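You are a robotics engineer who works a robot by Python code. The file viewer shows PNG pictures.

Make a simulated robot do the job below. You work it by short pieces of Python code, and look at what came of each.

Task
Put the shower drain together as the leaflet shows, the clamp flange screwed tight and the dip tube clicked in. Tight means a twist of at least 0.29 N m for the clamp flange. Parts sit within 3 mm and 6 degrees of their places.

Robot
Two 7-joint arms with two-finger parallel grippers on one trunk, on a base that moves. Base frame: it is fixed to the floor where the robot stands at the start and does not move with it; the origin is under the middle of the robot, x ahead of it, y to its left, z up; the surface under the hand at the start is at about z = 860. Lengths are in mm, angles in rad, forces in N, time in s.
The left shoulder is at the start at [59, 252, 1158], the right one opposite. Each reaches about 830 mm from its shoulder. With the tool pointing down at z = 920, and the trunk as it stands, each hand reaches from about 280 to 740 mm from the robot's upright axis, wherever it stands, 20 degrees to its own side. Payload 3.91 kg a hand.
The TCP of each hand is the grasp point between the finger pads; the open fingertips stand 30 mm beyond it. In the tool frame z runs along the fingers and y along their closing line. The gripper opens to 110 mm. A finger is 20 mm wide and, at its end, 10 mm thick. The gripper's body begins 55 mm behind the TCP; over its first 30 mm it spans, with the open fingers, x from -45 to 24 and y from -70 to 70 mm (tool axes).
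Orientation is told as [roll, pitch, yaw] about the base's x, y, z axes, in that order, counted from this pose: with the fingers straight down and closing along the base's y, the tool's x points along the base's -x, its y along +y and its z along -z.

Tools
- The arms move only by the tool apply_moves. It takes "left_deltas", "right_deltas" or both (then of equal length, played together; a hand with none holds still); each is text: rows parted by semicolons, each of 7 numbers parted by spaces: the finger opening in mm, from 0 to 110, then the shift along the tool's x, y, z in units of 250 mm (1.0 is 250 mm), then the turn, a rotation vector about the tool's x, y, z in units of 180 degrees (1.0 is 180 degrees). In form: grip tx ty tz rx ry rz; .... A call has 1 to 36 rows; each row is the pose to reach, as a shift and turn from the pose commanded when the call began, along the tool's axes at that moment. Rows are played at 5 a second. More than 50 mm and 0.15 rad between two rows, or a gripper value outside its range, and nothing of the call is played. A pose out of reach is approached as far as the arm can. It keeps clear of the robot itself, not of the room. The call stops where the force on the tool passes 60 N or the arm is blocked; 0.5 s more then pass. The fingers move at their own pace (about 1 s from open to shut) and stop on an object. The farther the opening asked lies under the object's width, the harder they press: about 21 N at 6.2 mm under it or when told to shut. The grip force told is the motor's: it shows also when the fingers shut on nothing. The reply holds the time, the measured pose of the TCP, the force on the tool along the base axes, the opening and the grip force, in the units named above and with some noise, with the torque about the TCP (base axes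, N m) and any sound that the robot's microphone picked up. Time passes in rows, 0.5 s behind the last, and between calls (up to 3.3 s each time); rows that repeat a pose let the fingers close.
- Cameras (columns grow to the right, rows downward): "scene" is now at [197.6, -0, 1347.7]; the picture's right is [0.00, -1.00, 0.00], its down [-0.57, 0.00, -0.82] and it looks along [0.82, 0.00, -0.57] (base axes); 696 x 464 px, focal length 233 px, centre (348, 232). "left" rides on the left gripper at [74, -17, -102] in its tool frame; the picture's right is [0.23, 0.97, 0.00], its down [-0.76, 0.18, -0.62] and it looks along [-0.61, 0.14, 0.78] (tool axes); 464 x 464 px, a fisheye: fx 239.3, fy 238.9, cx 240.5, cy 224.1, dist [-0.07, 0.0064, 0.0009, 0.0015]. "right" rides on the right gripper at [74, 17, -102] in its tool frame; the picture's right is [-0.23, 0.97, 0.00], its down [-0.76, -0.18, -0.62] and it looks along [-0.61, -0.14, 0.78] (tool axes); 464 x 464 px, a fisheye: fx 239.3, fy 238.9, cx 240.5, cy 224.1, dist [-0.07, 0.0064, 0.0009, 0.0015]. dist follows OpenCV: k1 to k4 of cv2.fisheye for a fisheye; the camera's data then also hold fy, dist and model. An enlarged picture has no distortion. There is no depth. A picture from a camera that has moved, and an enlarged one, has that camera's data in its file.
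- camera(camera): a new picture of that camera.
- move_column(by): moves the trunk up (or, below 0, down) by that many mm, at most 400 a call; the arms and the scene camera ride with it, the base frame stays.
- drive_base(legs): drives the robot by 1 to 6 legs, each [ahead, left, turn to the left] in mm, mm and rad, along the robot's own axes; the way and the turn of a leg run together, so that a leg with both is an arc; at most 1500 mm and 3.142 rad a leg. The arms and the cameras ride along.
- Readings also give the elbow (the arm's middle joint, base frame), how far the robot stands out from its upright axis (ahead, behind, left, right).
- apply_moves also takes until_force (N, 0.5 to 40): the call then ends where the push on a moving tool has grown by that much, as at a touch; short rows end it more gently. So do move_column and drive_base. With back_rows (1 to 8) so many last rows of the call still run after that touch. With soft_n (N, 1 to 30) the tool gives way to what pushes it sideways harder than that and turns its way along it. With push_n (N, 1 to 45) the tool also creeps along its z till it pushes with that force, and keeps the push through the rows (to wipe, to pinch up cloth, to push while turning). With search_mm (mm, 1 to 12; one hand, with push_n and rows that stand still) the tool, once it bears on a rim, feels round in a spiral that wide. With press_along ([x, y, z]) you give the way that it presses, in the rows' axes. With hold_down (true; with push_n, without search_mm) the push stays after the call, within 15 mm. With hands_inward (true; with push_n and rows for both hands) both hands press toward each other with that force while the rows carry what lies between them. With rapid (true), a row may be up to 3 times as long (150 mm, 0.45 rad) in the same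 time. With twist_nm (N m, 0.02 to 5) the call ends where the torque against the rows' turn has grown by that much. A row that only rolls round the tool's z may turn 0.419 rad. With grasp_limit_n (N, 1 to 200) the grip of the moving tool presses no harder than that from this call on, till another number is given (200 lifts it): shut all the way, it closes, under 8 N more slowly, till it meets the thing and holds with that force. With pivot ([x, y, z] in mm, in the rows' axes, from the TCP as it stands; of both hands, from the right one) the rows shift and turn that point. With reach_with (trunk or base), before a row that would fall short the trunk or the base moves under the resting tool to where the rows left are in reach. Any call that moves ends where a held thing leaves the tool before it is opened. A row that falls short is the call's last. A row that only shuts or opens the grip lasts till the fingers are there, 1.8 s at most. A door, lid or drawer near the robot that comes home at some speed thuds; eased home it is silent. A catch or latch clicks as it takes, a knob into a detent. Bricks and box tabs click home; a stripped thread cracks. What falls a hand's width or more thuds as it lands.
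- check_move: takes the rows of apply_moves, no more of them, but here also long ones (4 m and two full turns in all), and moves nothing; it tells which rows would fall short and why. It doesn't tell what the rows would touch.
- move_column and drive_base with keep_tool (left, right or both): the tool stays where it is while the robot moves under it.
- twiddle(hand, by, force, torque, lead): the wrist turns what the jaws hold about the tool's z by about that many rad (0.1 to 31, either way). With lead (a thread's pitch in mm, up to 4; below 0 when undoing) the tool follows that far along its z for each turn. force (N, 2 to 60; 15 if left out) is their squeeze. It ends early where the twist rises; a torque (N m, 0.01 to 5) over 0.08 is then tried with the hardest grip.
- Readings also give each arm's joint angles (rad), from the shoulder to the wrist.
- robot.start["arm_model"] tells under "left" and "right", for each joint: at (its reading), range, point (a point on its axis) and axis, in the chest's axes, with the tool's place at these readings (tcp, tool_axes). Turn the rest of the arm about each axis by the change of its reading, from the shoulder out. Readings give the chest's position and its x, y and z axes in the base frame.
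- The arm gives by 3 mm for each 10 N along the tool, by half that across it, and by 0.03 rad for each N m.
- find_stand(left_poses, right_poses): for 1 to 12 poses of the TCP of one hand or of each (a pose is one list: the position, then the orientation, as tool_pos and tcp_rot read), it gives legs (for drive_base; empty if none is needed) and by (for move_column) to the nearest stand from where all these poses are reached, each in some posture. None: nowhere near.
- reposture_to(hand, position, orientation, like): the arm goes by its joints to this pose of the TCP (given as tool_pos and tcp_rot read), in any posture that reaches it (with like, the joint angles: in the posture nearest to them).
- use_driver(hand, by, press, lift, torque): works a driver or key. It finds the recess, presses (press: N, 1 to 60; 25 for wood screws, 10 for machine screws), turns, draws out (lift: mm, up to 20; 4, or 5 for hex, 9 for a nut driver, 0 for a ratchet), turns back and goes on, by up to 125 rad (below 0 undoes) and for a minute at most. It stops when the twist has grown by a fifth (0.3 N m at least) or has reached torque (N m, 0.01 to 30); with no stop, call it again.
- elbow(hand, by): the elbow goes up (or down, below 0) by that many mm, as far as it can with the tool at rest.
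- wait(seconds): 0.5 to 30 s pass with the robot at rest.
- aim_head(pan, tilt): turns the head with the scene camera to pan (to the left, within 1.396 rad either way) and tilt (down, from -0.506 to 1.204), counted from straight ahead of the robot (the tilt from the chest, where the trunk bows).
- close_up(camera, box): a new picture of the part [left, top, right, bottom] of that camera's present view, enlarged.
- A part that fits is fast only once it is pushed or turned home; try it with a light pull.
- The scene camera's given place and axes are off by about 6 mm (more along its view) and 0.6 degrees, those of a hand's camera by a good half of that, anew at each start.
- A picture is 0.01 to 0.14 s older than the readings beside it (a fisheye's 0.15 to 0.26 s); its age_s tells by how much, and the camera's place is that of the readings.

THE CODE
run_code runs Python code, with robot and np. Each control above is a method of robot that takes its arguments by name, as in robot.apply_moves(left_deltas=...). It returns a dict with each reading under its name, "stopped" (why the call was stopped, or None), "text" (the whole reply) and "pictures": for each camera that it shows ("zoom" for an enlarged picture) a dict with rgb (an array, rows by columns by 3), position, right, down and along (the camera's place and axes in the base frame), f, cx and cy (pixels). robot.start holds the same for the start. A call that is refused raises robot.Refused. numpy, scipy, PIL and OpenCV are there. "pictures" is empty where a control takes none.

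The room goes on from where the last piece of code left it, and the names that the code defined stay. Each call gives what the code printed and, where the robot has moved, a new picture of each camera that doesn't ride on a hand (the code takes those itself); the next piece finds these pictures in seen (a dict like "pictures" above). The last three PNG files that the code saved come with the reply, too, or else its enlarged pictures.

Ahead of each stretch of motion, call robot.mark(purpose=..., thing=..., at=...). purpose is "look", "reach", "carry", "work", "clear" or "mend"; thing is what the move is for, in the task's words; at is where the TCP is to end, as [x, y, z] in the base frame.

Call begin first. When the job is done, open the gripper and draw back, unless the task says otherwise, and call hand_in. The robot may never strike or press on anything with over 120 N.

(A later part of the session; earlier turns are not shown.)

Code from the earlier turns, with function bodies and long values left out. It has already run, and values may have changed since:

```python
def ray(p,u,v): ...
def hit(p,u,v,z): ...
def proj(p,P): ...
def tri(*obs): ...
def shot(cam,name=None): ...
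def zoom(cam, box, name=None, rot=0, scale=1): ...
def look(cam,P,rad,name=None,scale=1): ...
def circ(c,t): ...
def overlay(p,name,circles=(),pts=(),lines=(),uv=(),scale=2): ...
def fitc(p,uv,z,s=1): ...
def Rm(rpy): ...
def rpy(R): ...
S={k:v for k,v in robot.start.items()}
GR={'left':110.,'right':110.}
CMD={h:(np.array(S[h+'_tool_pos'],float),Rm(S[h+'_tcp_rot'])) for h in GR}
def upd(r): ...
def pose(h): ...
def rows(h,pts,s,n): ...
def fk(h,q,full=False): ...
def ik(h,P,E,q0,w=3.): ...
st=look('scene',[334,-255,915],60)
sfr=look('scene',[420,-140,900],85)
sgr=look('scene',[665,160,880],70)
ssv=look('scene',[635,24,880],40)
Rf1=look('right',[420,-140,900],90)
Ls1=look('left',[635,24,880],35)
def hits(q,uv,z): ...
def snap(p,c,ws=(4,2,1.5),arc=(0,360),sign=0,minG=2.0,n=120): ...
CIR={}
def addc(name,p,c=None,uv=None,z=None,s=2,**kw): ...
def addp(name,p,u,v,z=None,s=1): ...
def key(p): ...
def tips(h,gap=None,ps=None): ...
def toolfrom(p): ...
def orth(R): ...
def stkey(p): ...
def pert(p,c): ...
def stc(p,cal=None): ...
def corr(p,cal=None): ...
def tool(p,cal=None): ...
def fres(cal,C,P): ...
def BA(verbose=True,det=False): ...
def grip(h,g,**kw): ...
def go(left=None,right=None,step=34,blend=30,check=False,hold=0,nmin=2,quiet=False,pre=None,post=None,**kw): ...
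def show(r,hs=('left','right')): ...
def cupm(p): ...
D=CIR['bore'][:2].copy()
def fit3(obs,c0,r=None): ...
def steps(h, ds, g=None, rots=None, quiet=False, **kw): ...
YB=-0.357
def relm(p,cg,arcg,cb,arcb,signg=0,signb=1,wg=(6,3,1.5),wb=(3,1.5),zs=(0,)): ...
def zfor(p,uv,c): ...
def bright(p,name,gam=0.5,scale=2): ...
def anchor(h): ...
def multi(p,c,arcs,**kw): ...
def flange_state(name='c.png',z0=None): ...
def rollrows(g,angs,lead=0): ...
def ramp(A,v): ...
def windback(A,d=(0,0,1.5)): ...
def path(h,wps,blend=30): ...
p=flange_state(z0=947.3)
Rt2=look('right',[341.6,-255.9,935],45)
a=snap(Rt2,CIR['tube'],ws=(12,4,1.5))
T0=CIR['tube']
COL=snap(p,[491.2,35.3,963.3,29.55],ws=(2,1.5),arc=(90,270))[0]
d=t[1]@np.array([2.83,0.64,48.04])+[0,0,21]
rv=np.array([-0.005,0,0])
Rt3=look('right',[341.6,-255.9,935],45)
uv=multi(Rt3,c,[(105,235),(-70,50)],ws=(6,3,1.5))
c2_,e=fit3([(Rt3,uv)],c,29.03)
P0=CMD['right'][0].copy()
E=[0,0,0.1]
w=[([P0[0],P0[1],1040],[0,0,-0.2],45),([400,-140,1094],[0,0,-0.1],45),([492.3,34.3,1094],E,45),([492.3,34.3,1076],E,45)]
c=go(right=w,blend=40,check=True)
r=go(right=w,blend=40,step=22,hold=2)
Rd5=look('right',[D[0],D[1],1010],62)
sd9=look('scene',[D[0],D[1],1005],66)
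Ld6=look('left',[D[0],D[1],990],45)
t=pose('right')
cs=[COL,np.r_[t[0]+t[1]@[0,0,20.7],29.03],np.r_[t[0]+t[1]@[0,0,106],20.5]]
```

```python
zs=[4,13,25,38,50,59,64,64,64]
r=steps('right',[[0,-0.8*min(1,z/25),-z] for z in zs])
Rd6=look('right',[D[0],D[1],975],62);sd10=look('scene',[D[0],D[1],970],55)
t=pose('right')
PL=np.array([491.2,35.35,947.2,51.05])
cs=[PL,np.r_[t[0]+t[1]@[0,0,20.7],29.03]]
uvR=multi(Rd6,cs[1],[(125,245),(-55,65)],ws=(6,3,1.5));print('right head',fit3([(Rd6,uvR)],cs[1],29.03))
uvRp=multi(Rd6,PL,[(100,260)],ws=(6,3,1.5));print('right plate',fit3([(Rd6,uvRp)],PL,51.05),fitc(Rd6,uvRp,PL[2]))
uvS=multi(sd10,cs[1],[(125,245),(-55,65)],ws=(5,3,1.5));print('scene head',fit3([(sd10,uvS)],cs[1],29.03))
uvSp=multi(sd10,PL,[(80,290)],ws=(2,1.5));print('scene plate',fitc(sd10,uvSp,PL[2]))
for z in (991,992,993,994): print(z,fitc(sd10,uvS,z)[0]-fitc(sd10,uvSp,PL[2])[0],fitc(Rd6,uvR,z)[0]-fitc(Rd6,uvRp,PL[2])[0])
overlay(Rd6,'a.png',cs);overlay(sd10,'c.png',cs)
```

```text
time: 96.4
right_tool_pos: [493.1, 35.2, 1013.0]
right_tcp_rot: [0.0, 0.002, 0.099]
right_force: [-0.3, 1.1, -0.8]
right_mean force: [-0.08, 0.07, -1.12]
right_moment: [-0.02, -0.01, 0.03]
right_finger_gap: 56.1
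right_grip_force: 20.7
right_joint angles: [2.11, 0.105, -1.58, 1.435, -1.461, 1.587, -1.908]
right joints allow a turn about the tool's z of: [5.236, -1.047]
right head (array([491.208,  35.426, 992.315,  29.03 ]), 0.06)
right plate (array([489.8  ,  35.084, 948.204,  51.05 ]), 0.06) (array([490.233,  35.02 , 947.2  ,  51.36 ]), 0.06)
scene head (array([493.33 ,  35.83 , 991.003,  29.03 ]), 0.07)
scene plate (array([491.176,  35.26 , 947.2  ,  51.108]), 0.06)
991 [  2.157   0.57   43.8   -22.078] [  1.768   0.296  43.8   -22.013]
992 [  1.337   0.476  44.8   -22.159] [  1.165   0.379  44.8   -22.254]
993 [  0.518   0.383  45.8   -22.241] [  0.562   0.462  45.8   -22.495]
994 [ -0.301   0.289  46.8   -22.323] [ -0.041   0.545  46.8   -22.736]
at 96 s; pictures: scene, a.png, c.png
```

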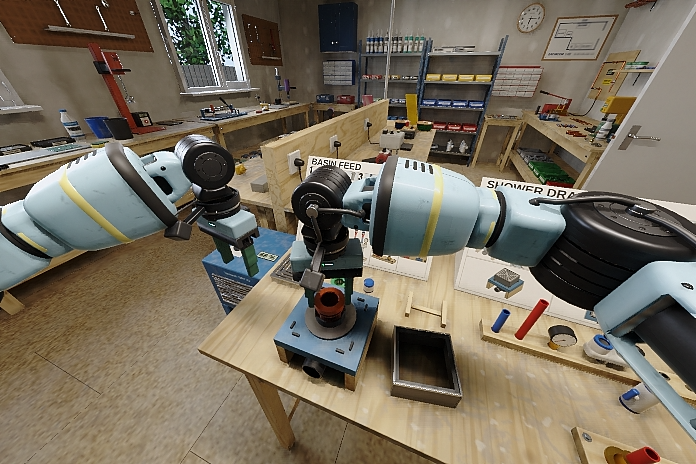

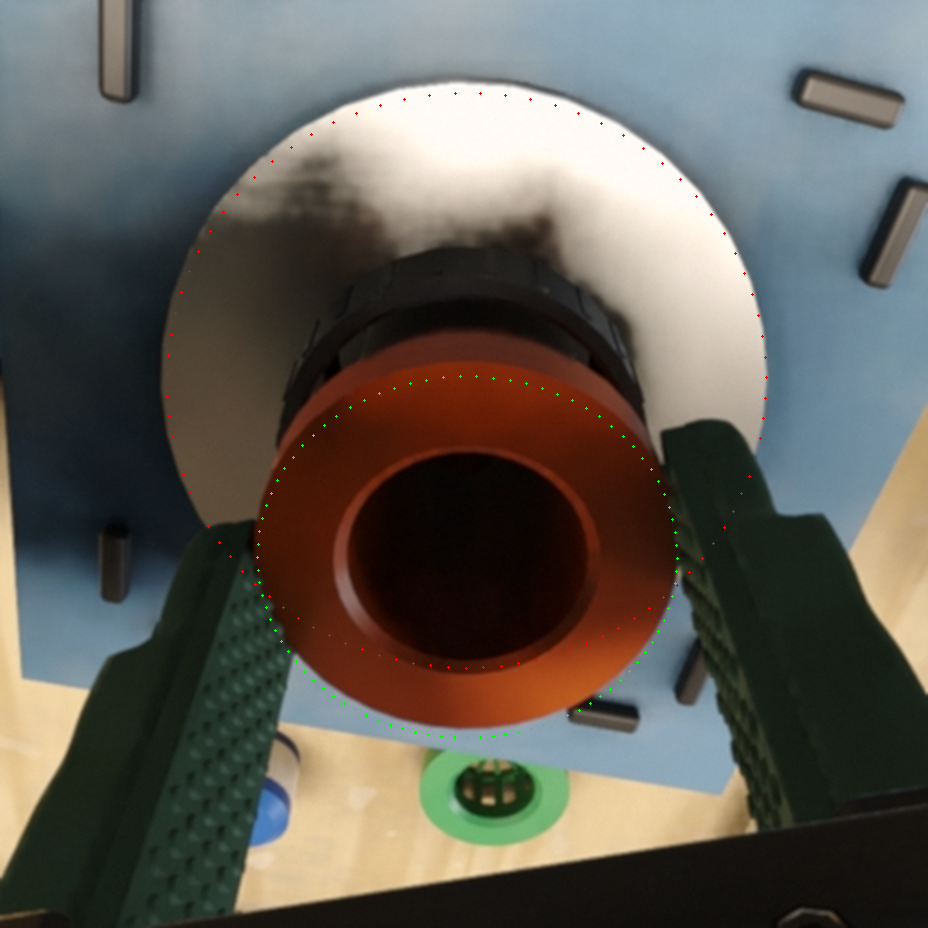

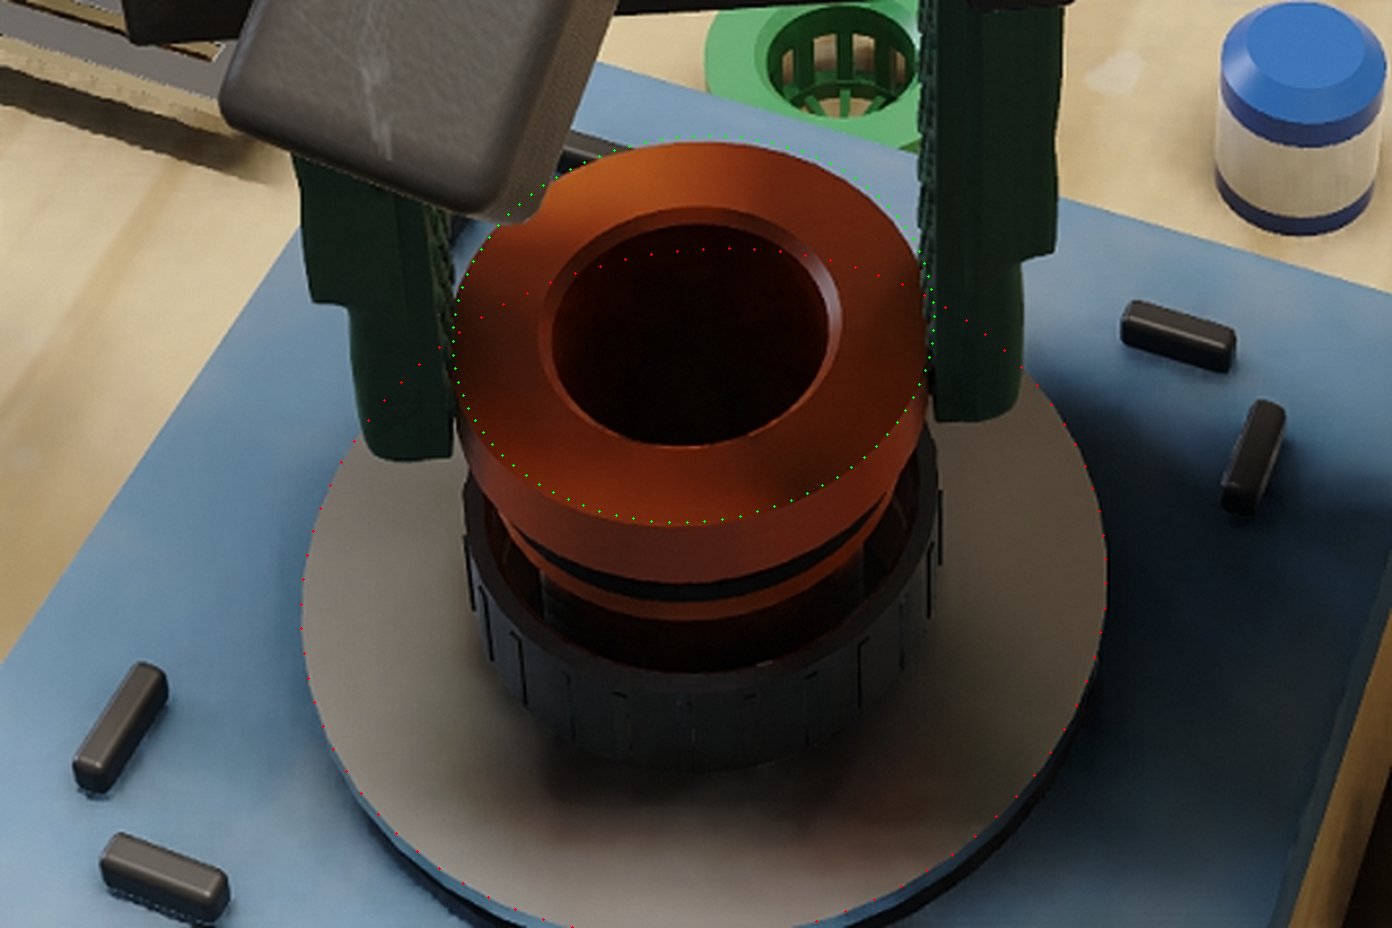

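```python
robot.mark(purpose='work',thing='dip tube',at=[491.5,35,994])
zs=[1,2.5,4.5,6.5,8.5,10.5,12.5,14,15.5,17,18.5,20,21.5,23,24,25]
r=steps('right',[[-1.5*min(1,z/2.5),-0.4*min(1,z/2.5),-z] for z in zs],until_force=22)
def tube_state():
    p=look('scene',[D[0],D[1],965],55);c=np.array([491.2,35.3,973.3,29.03])
    uv=multi(p,c,[(125,245),(-55,10)],ws=(8,3,1.5));pl=fitc(p,multi(p,PL,[(80,290)],ws=(2,1.5)),PL[2])[0]
    print('head z if centred',zfor(p,uv,np.r_[pl[:2],c[2:]]),fit3([(p,uv)],c,29.03))
    overlay(p,'c.png',[c,c+[0,0,-10,0.5]])
    bright(look('left',[D[0],D[1],965],30),'b.png',0.7)
tube_state()
```

```text
time: 99.8
right_tool_pos: [489.9, 34.5, 994.0]
right_tcp_rot: [0.001, -0.001, 0.096]
right_force: [1.2, 1.4, 13.2]
right_moment: [-0.14, -0.04, -0.01]
right_finger_gap: 56.1
right_grip_force: 20.9
right_joint angles: [2.08, 0.108, -1.599, 1.447, -1.491, 1.559, -1.901]
right joints allow a turn about the tool's z of: [4.887, -1.047]
heard: snap
head z if centred [973.572] (array([491.216,  35.401, 973.448,  29.03 ]), 0.07)
at 100 s; pictures: scene, c.png, b.png
```

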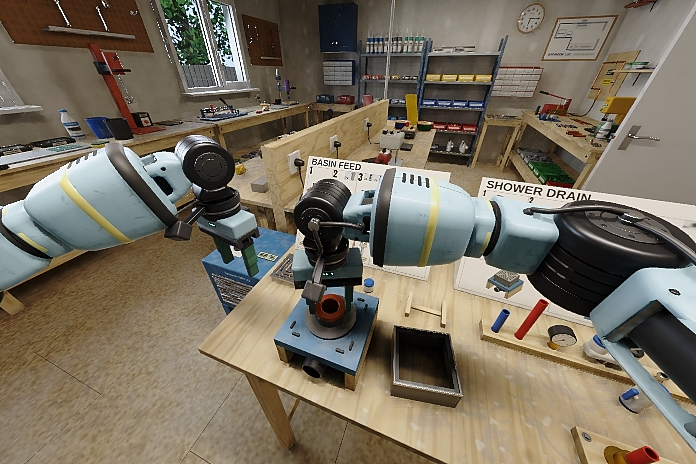

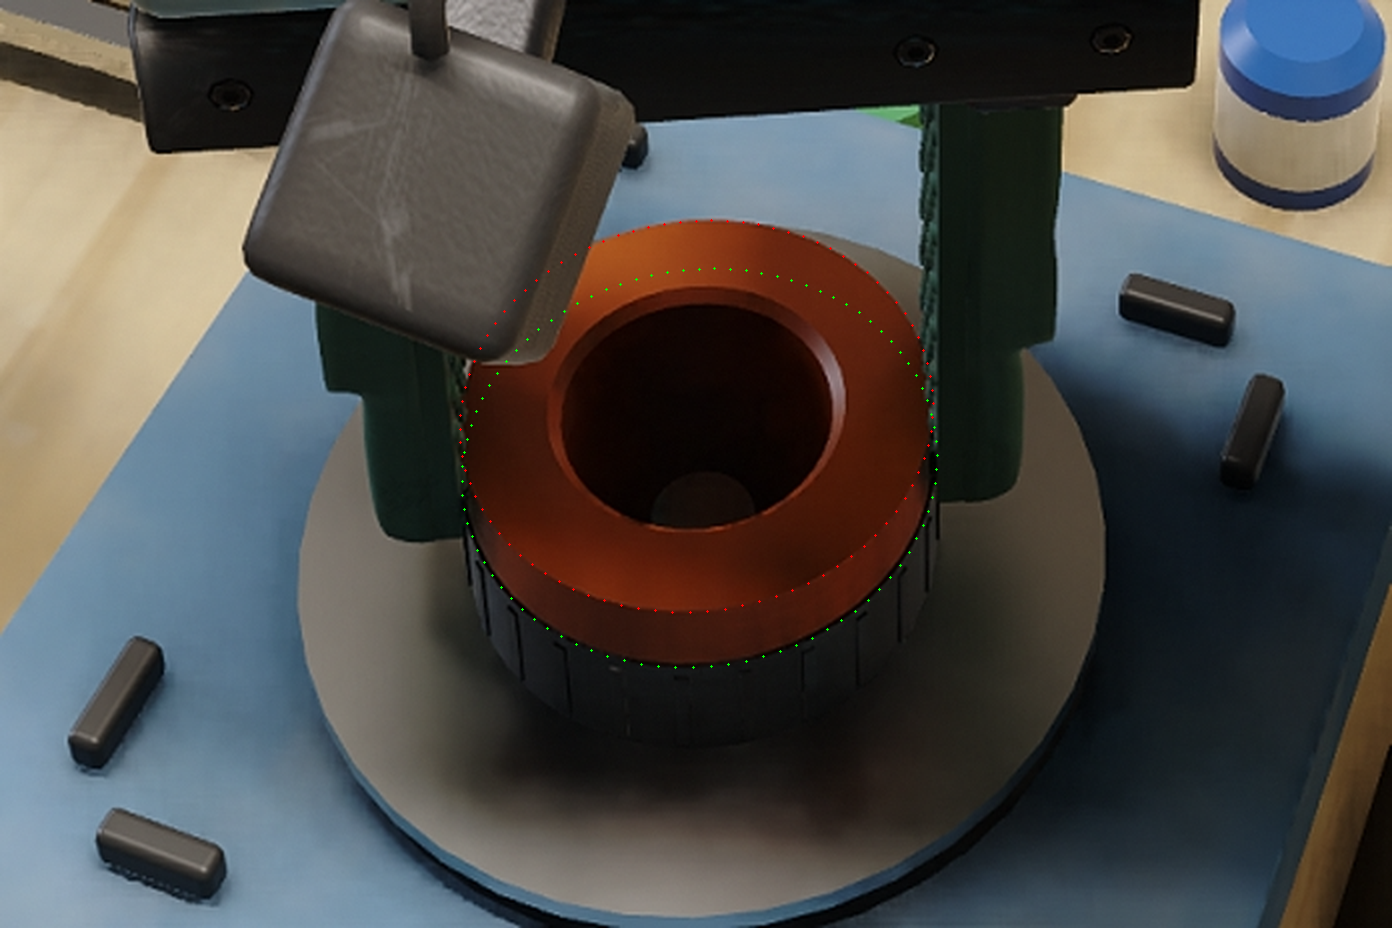

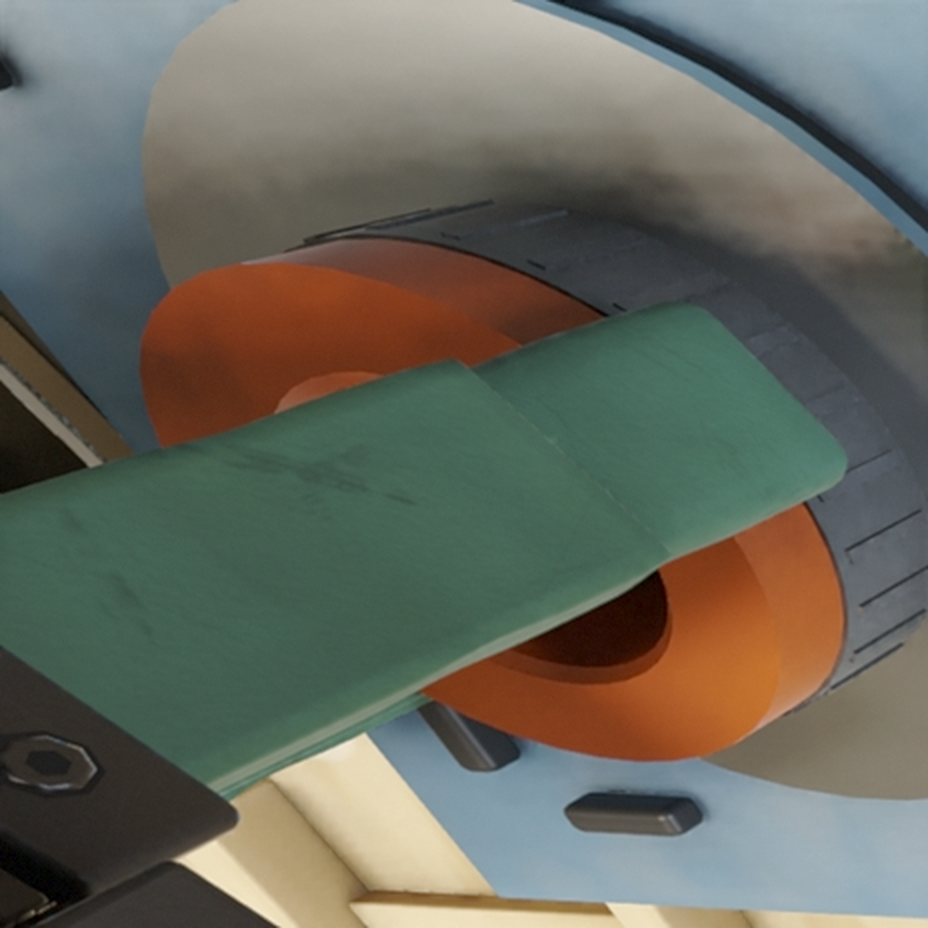

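```python
r=steps('right',[[0,0,z] for z in (2.5,5,6.5,7.3,7.3,7.3)])
tube_state()
overlay(sfr,'a.png')
overlay(Rf1,'b.png')
```

```text
time: 101.1
right_tool_pos: [490.0, 34.5, 994.0]
right_tcp_rot: [0.001, 0.0, 0.096]
right_force: [0.2, 2.8, -2.7]
right_mean force: [0.14, 2.66, -1.84]
right_moment: [-0.02, -0.06, -0.09]
right_finger_gap: 56.1
right_grip_force: 20.9
right_joint angles: [2.082, 0.11, -1.599, 1.452, -1.489, 1.56, -1.897]
right joints allow a turn about the tool's z of: [4.887, -1.047]
head z if centred [973.511] (array([491.593,  35.382, 973.057,  29.03 ]), 0.06)
at 101 s; pictures: scene, c.png, a.png, b.png
```

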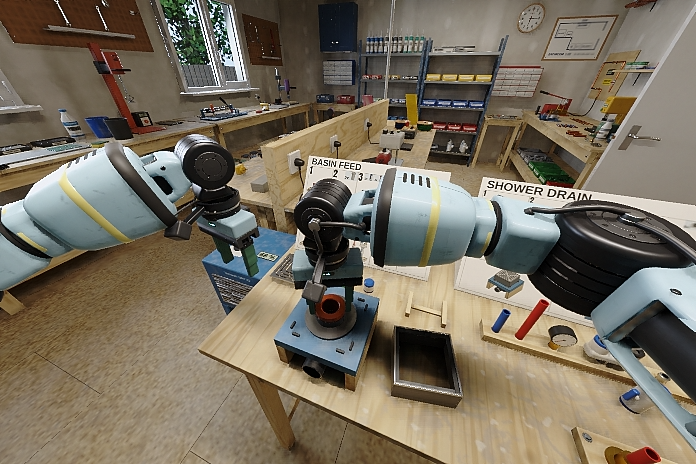

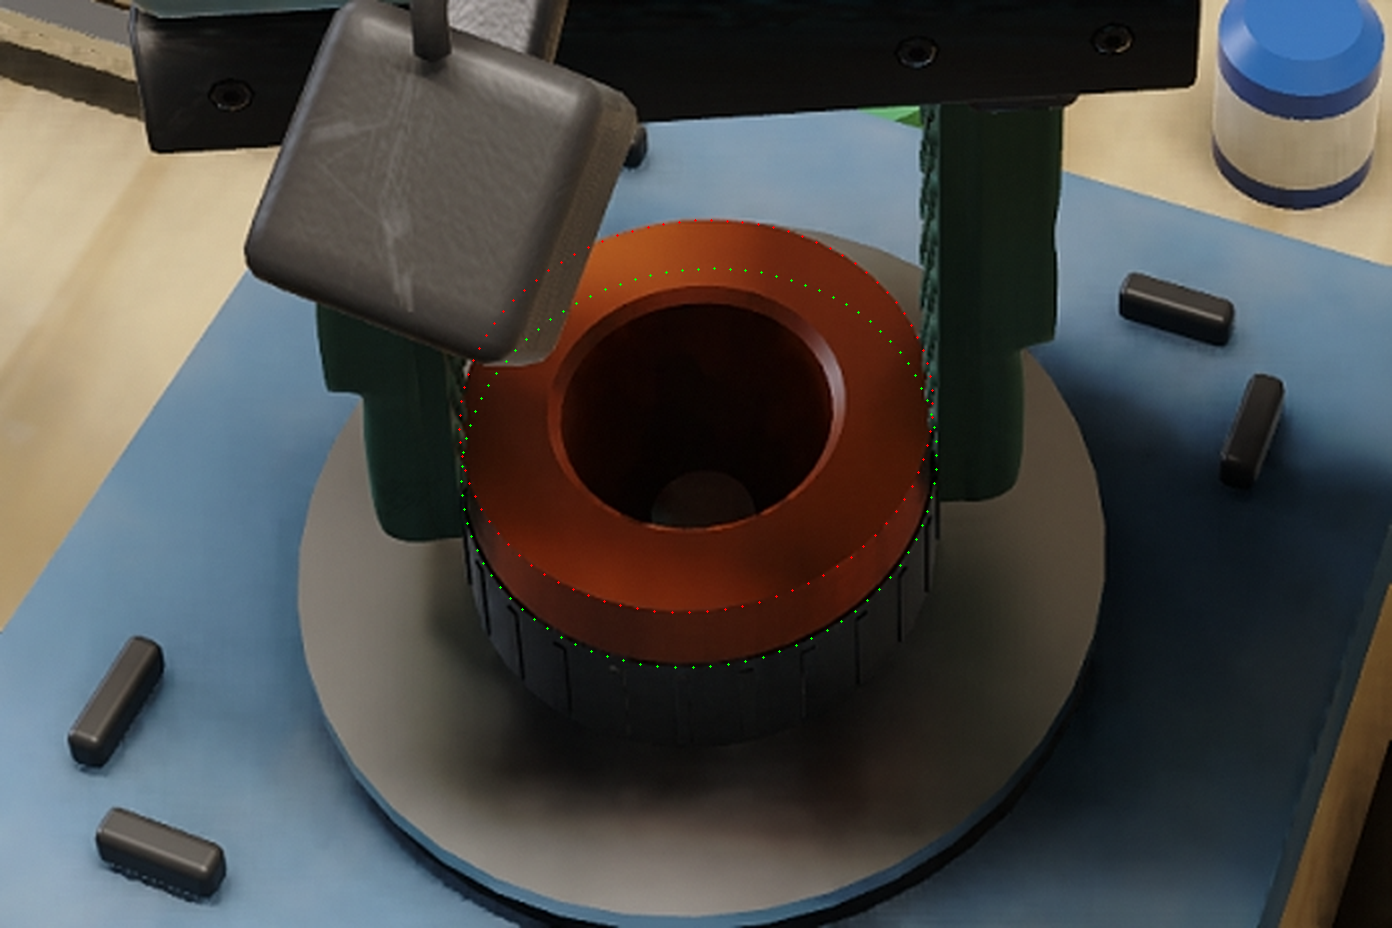

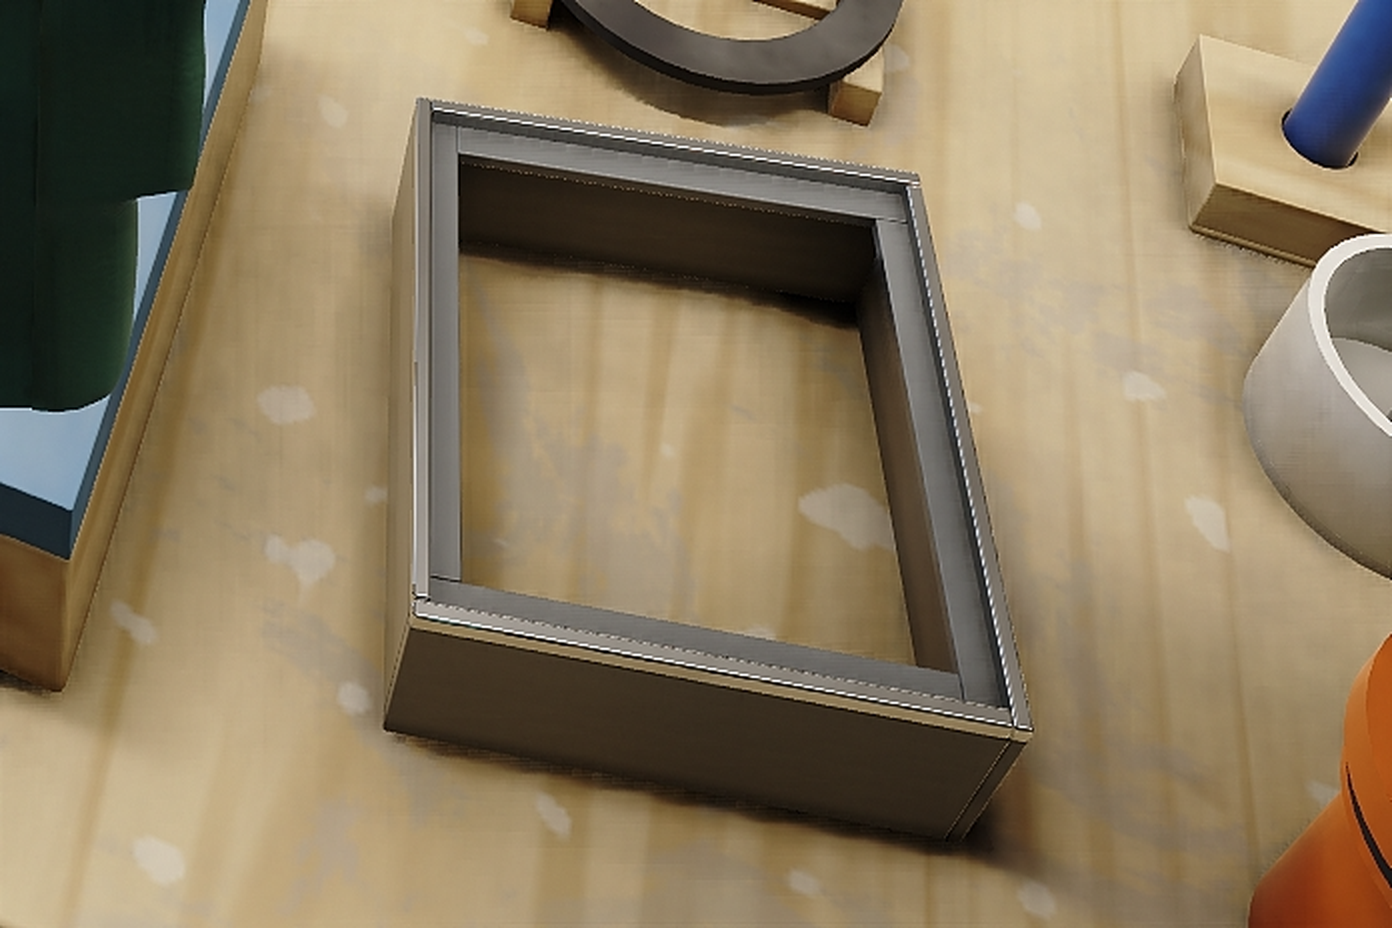

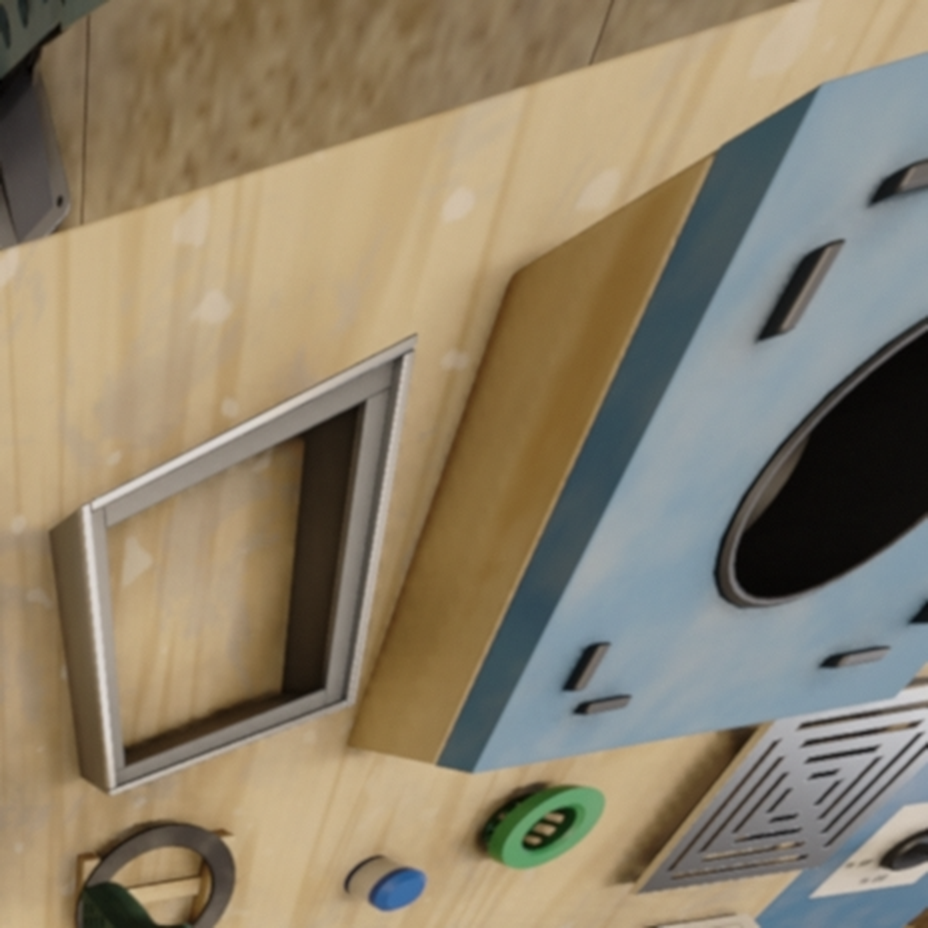

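```python
q1,q2=corr(sfr),corr(Rf1)
def T2(a,b): return tri((q1,a[0]/2,a[1]/2),(q2,b[0]/2,b[1]/2))
top=[T2(a,b) for a,b in [((417,98),(352,706)),((919,174),(109,794)),((1033,729),(80,506)),((412,617),(417,335))]]
led=[T2(a,b) for a,b in [((458,153),(325,688)),((873,218),(126,765)),((958,673),(108,527)),((460,581),(365,401))]]
def sqfit(P):
    P=np.array(P);c=P.mean(0);U=np.array([[1,1],[1,-1],[-1,-1],[-1,1.]])
    z=((P[:,0]-c[0])+1j*(P[:,1]-c[1]))/(U[:,0]+1j*U[:,1]);m=z.mean()
    return np.r_[c,abs(m),np.angle(m)]
print(top,led);print(sqfit([x[0] for x in top]),sqfit([x[0] for x in led]))
print(hit(q1,384/2,729/2,859),hit(q1,962/2,840/2,859))
overlay(ssv,'a.png');overlay(sgr,'b.png')
Lg2=look('left',[665,160,880],75);overlay(Lg2,'c.png')
```

```text
[(array([493.899, -96.037, 908.132]), [0.2, 0.2]), (array([ 473.401, -206.256,  909.672]), [0.6, 0.6]), (array([ 364.438, -188.098,  908.895]), [0.5, 0.5]), (array([383.347, -77.209, 908.293]), [0.0, 0.0])] [(array([ 481.696, -104.182,  904.116]), [0.4, 0.4]), (array([ 465.617, -194.109,  905.438]), [0.3, 0.3]), (array([ 375.453, -179.154,  905.112]), [0.0, 0.0]), (array([391.58 , -88.651, 903.082]), [0.3, 0.3])]
[ 428.771 -141.9    908.748   55.899   -0.172] [ 428.586 -141.524  904.437   45.765   -0.172]
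[382.891 -77.238 859.   ] [ 364.29  -188.048  859.   ]
at 101 s; pictures: a.png, b.png, c.png
```

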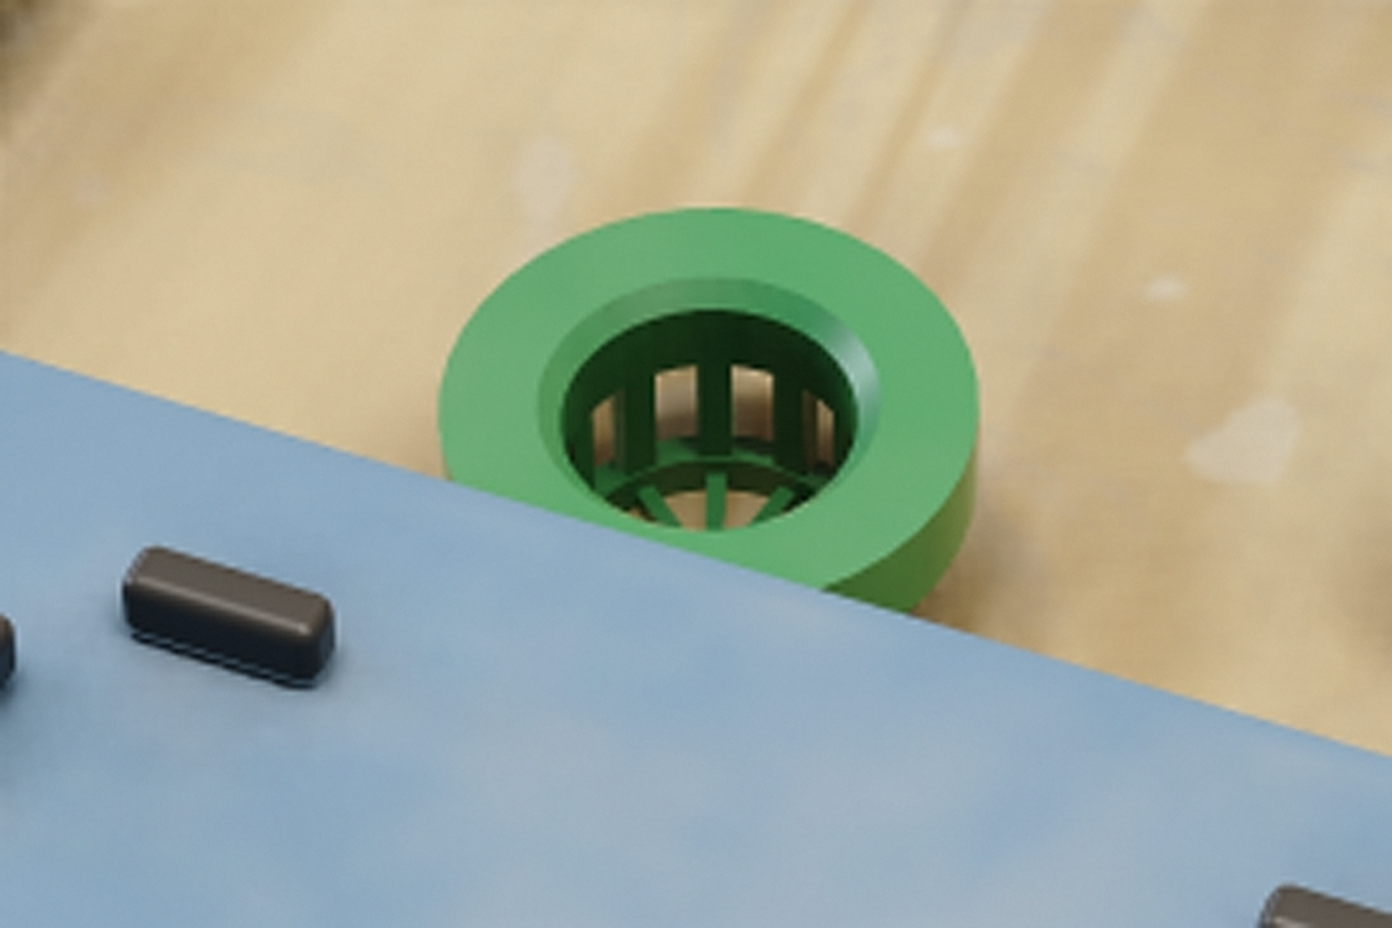

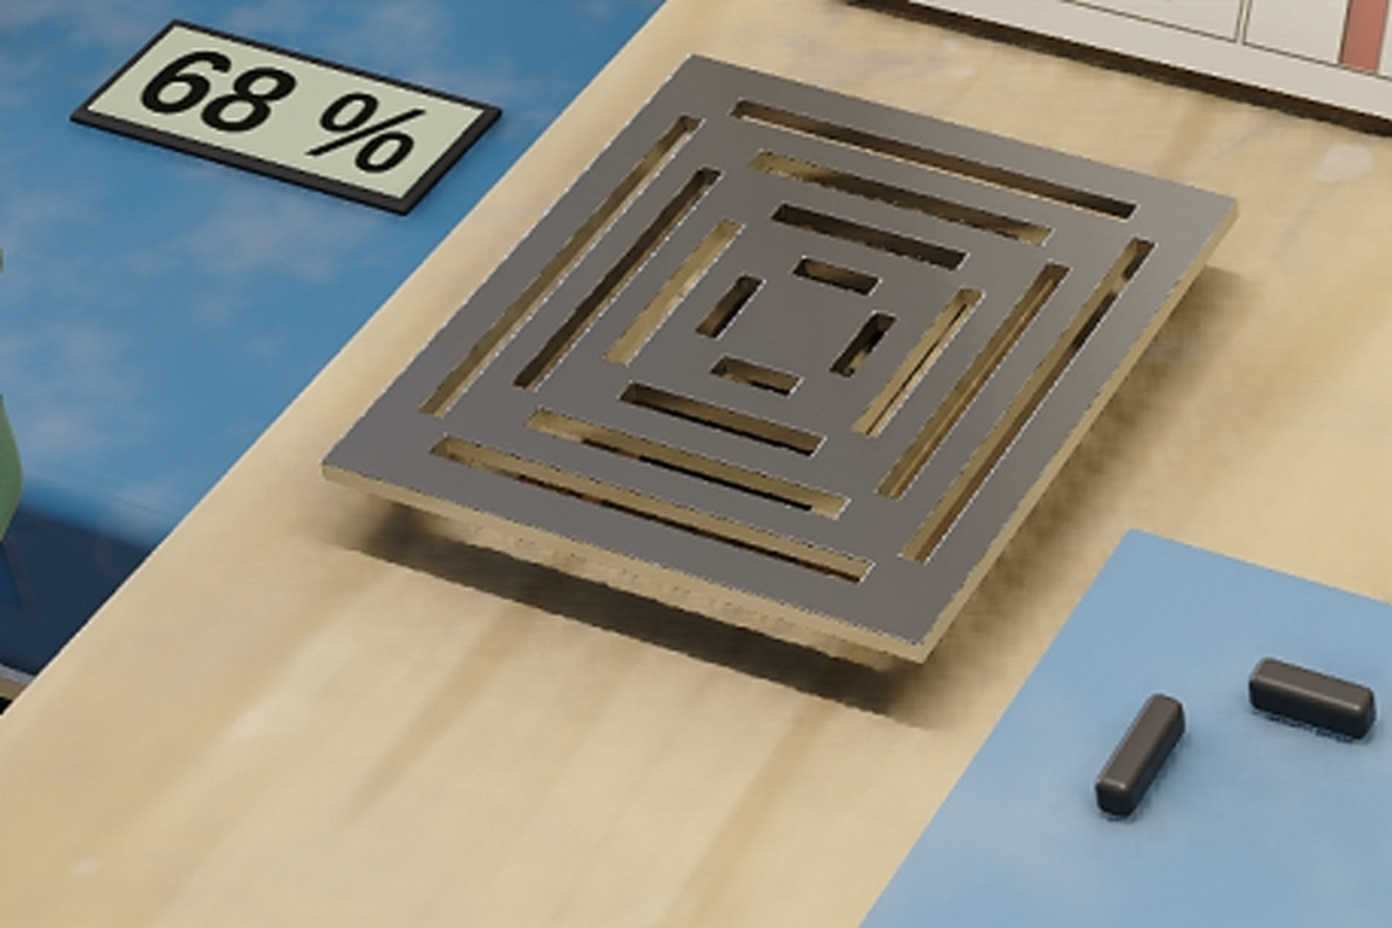

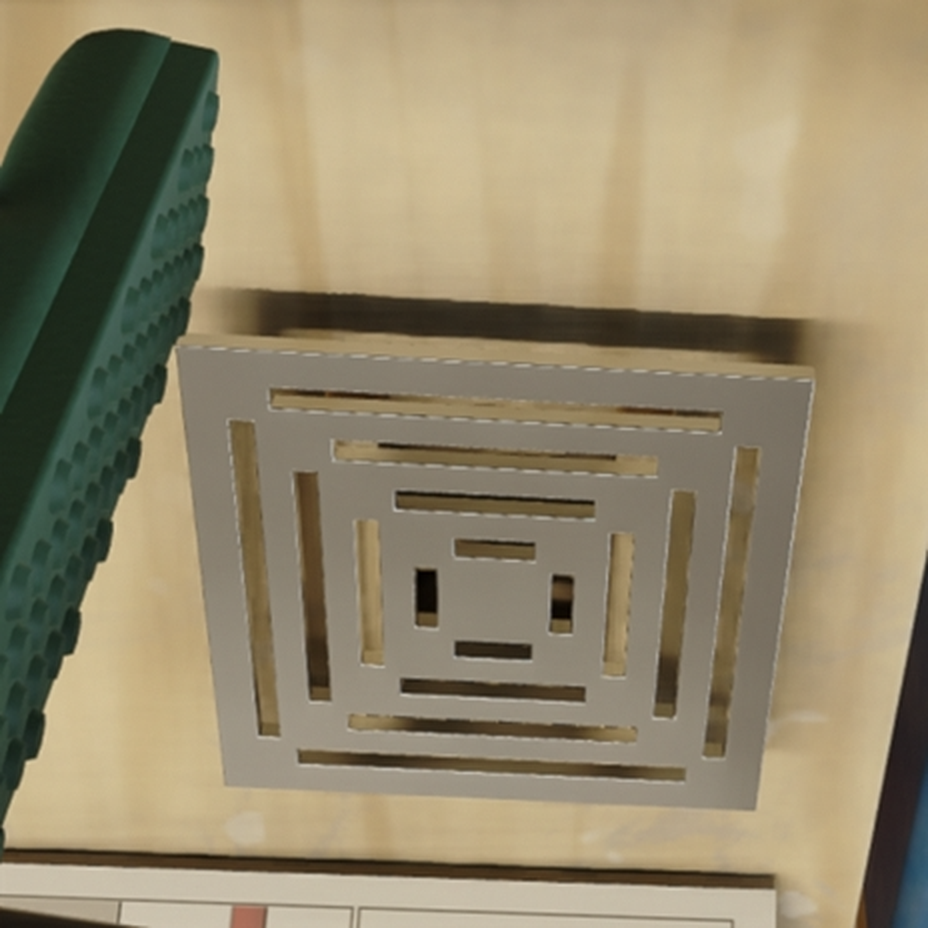

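```python
FR=sqfit([x[0] for x in top])
q1,q2=corr(sgr),corr(Lg2)
gt=[T2(a,b) for a,b in [((692,54),(754,810)),((1238,199),(225,785)),((922,644),(176,348)),((321,463),(815,381))]]
print(gt);GT=sqfit([x[0] for x in gt]);print(GT)
print('thickness',T2((924,664),(180,335)),T2((323,480),(812,365)))
a=snap(ssv,fitc(ssv,[(439,410),(520,275),(715,207),(900,272),(979,410),(900,553)],880,2)[0],ws=(3,1.5),arc=(-140,100))
b=snap(Rf1,fitc(Rf1,[(499,845),(530,805),(585,788),(605,805),(570,850),(520,869)],880,2)[0],ws=(2,1.5))
b2=snap(Rd6,fitc(Rd6,[(421,795),(495,845),(570,795),(445,762),(545,830)],880,2)[0],ws=(2,1.5),arc=(-110,100))
print(a[0],b[0],b2[0]);SV=fit3([(ssv,a[1]),(Rf1,b[1]),(Rd6,b2[1])],a[0])[0];print(SV)
Ls2=look('left',SV[:3],28);overlay(Ls2,'a.png',[SV,SV-[0,0,8,0],[SV[0],SV[1],859,15]])
Rs2=look('right',SV[:3],32);overlay(Rs2,'b.png',[SV])
overlay(Ls1,'c.png',[SV,SV-[0,0,8,0],[SV[0],SV[1],859,15]])
print('leaflet foot',hit(q2,10/2,850/2,859),hit(q2,775/2,877/2,859))
```

```text
[(array([761.175, 181.723, 878.828]), [0.1, 0.1]), (array([724.927,  85.291, 878.813]), [0.1, 0.1]), (array([629.052, 121.144, 878.646]), [0.0, 0.0]), (array([665.407, 218.066, 878.053]), [0.2, 0.2])]
[695.14  151.556 878.585  51.416  -0.36 ]
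thickness (array([628.849, 121.153, 874.902]), [0.2, 0.2]) (array([664.199, 218.002, 875.432]), [0.0, 0.0])
[642.602  23.713 880.     23.77 ] [642.348  27.336 880.     23.81 ] [642.71   23.22  880.     23.922]
[638.989  23.562 883.783  23.557]
leaflet foot [748.631  19.73  859.   ] [804.814 175.416 859.   ]
at 101 s; pictures: a.png, b.png, c.png
```

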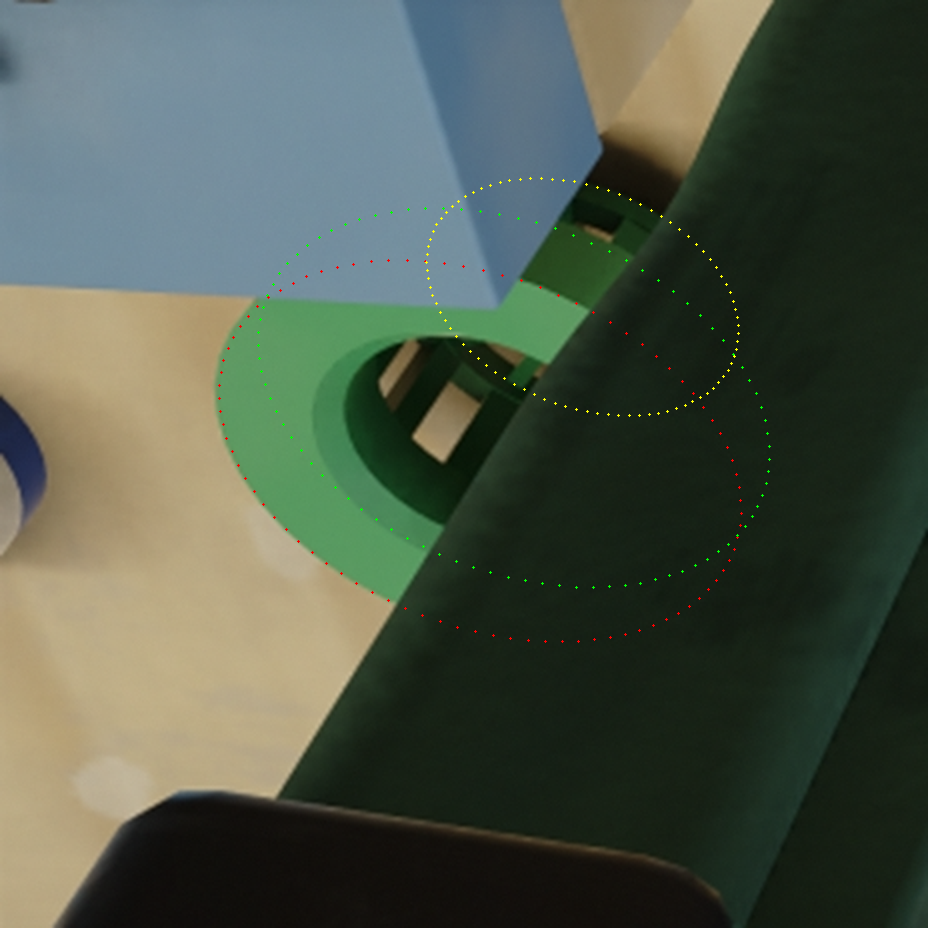

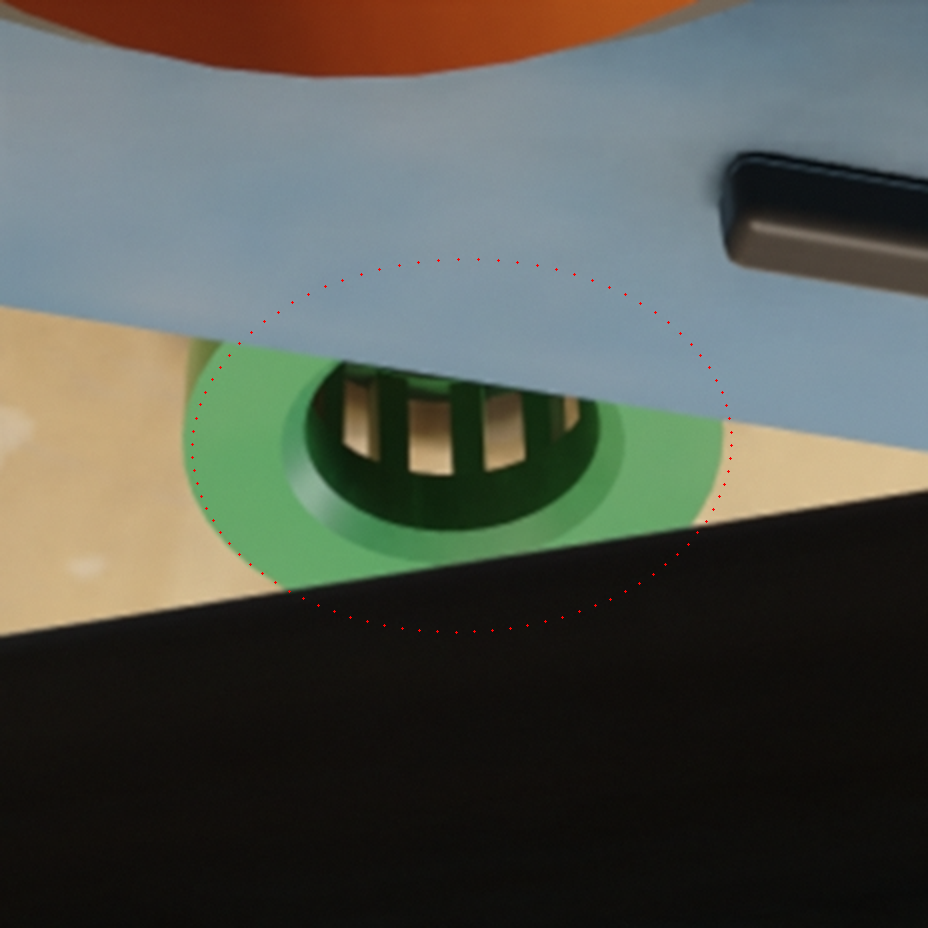

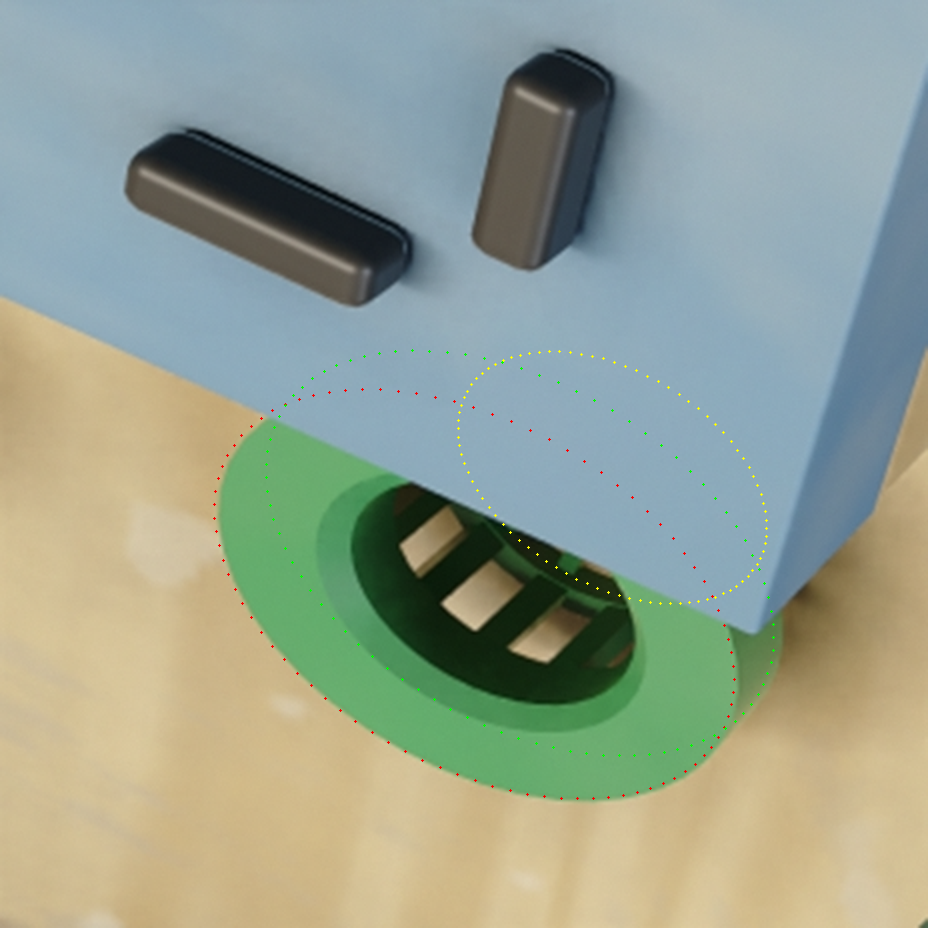

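```python
CMD['left']=pose('left');CMD['right']=pose('right')
go(left=[([639,23.6,1010],[0,0,-0.36],64),([639,23.6,905],[0,0,-0.36],64)],check=True)
go(left=[([695,151.6,1000],[0,0,-0.36],110),([695,151.6,905],[0,0,-0.36],110)],check=True)
def wallpt(c,yaw,off=51): return np.array([c[0]+off*np.sin(yaw),c[1]-off*np.cos(yaw)])
W1=wallpt(FR,FR[4]);W2=wallpt([491.3,35.2],YB);print(W1,W2)
LP=[[639,23.6,905,0,0,-0.36],[639,23.6,1030,0,0,-0.36],[695,151.6,905,0,0,-0.36],[695,151.6,1030,0,0,-0.36],[491,35,1005,0,0,-0.36]]
RP=[[W1[0],W1[1],912,0,0,-0.17],[W1[0],W1[1],1060,0,0,-0.17],[W2[0],W2[1],992,0,0,YB]]
print(robot.find_stand(left_poses=LP,right_poses=[[float(x) for x in p] for p in RP])['text'])
print(S['stands out'],S['trunk travel left (down, up)'],S['chest position'])
q=corr(dict(robot.start['pictures']['scene'],cam='scene'))
print('table edge',hit(q,198,349,859),hit(q,435,460,859))
```

```text
10 rows: left hand would fall short: row 7, 8, 9, 10 (row 7: the arm would meet the other arm; short by 10.0 mm and 0.0 rad; the last pose is in reach with the trunk moved by -150.0 mm; with reach_with the robot looks for a place from which the rows are in reach)
8 rows: left hand would fall short: row 7, 8 (row 7: the arm is stretched; short by 10.0 mm and 0.0 rad; the last pose is in reach with the trunk moved by -50.0 mm; with reach_with the robot looks for a place from which the rows are in reach)
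[ 420.059 -192.15 ] [473.477 -12.584]
legs: [[75.0, 0.0, 0.0], [0.0, 0.0, -0.262]]
by: 0.0
[613.0, 282.0, 505.0, 321.0] [-421.0, 93.0] [40.8, 1.4, 1167.0]
table edge [467.923 317.141 859.   ] [ 298.316 -132.085  859.   ]
at 101 s; pictures: scene
```

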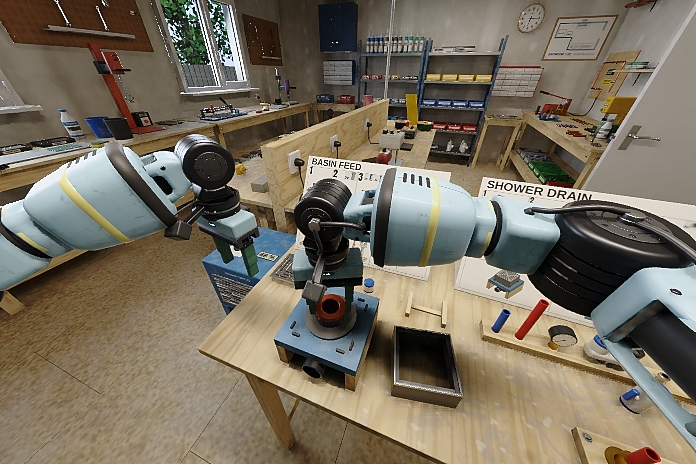

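```python
P0=CMD['right'][0].copy();E0=rpy(CMD['right'][1])
robot.mark(purpose='clear',thing='dip tube',at=[P0[0],P0[1],1035])
r=grip('right',70)
robot.mark(purpose='reach',thing='frame',at=[W1[0],W1[1],955])
E=[0,0,FR[4]]
r=go(right=[([P0[0],P0[1],1040],E0,70),([W1[0]+0.5,W1[1],1025],E,36),([W1[0]+0.5,W1[1],955],E,36)],blend=28,step=28)
go(left=[([639,23.6,1010],[0,0,-0.36],64),([639,23.6,905],[0,0,-0.36],64)],check=True)
sT=look('scene',[D[0],D[1],965],55);TB=np.array([491.2,35.35,973.4,29.03]);overlay(sT,'a.png',[TB,PL])
print(snap(sT,TB,ws=(2,1.5))[0],snap(sT,TB+[0,0,-2,-12.5],ws=(3,1.5),sign=1)[0])
```

```text
time: 104.6
right_tool_pos: [422.8, -193.7, 954.5]
right_tcp_rot: [-0.002, -0.001, -0.169]
right_force: [-0.2, -0.1, -0.2]
right_moment: [0.04, 0.01, 0.02]
right_finger_gap: 37.6
right_grip_force: 0.1
right_joint angles: [2.019, 0.833, -1.641, 2.108, -1.587, 1.518, -1.698]
right joints allow a turn about the tool's z of: [4.712, -1.222]
10 rows: every row is in reach
[491.246  35.359 973.4    29.055] [491.608  35.403 971.4    16.764]
at 105 s; pictures: scene, a.png
```

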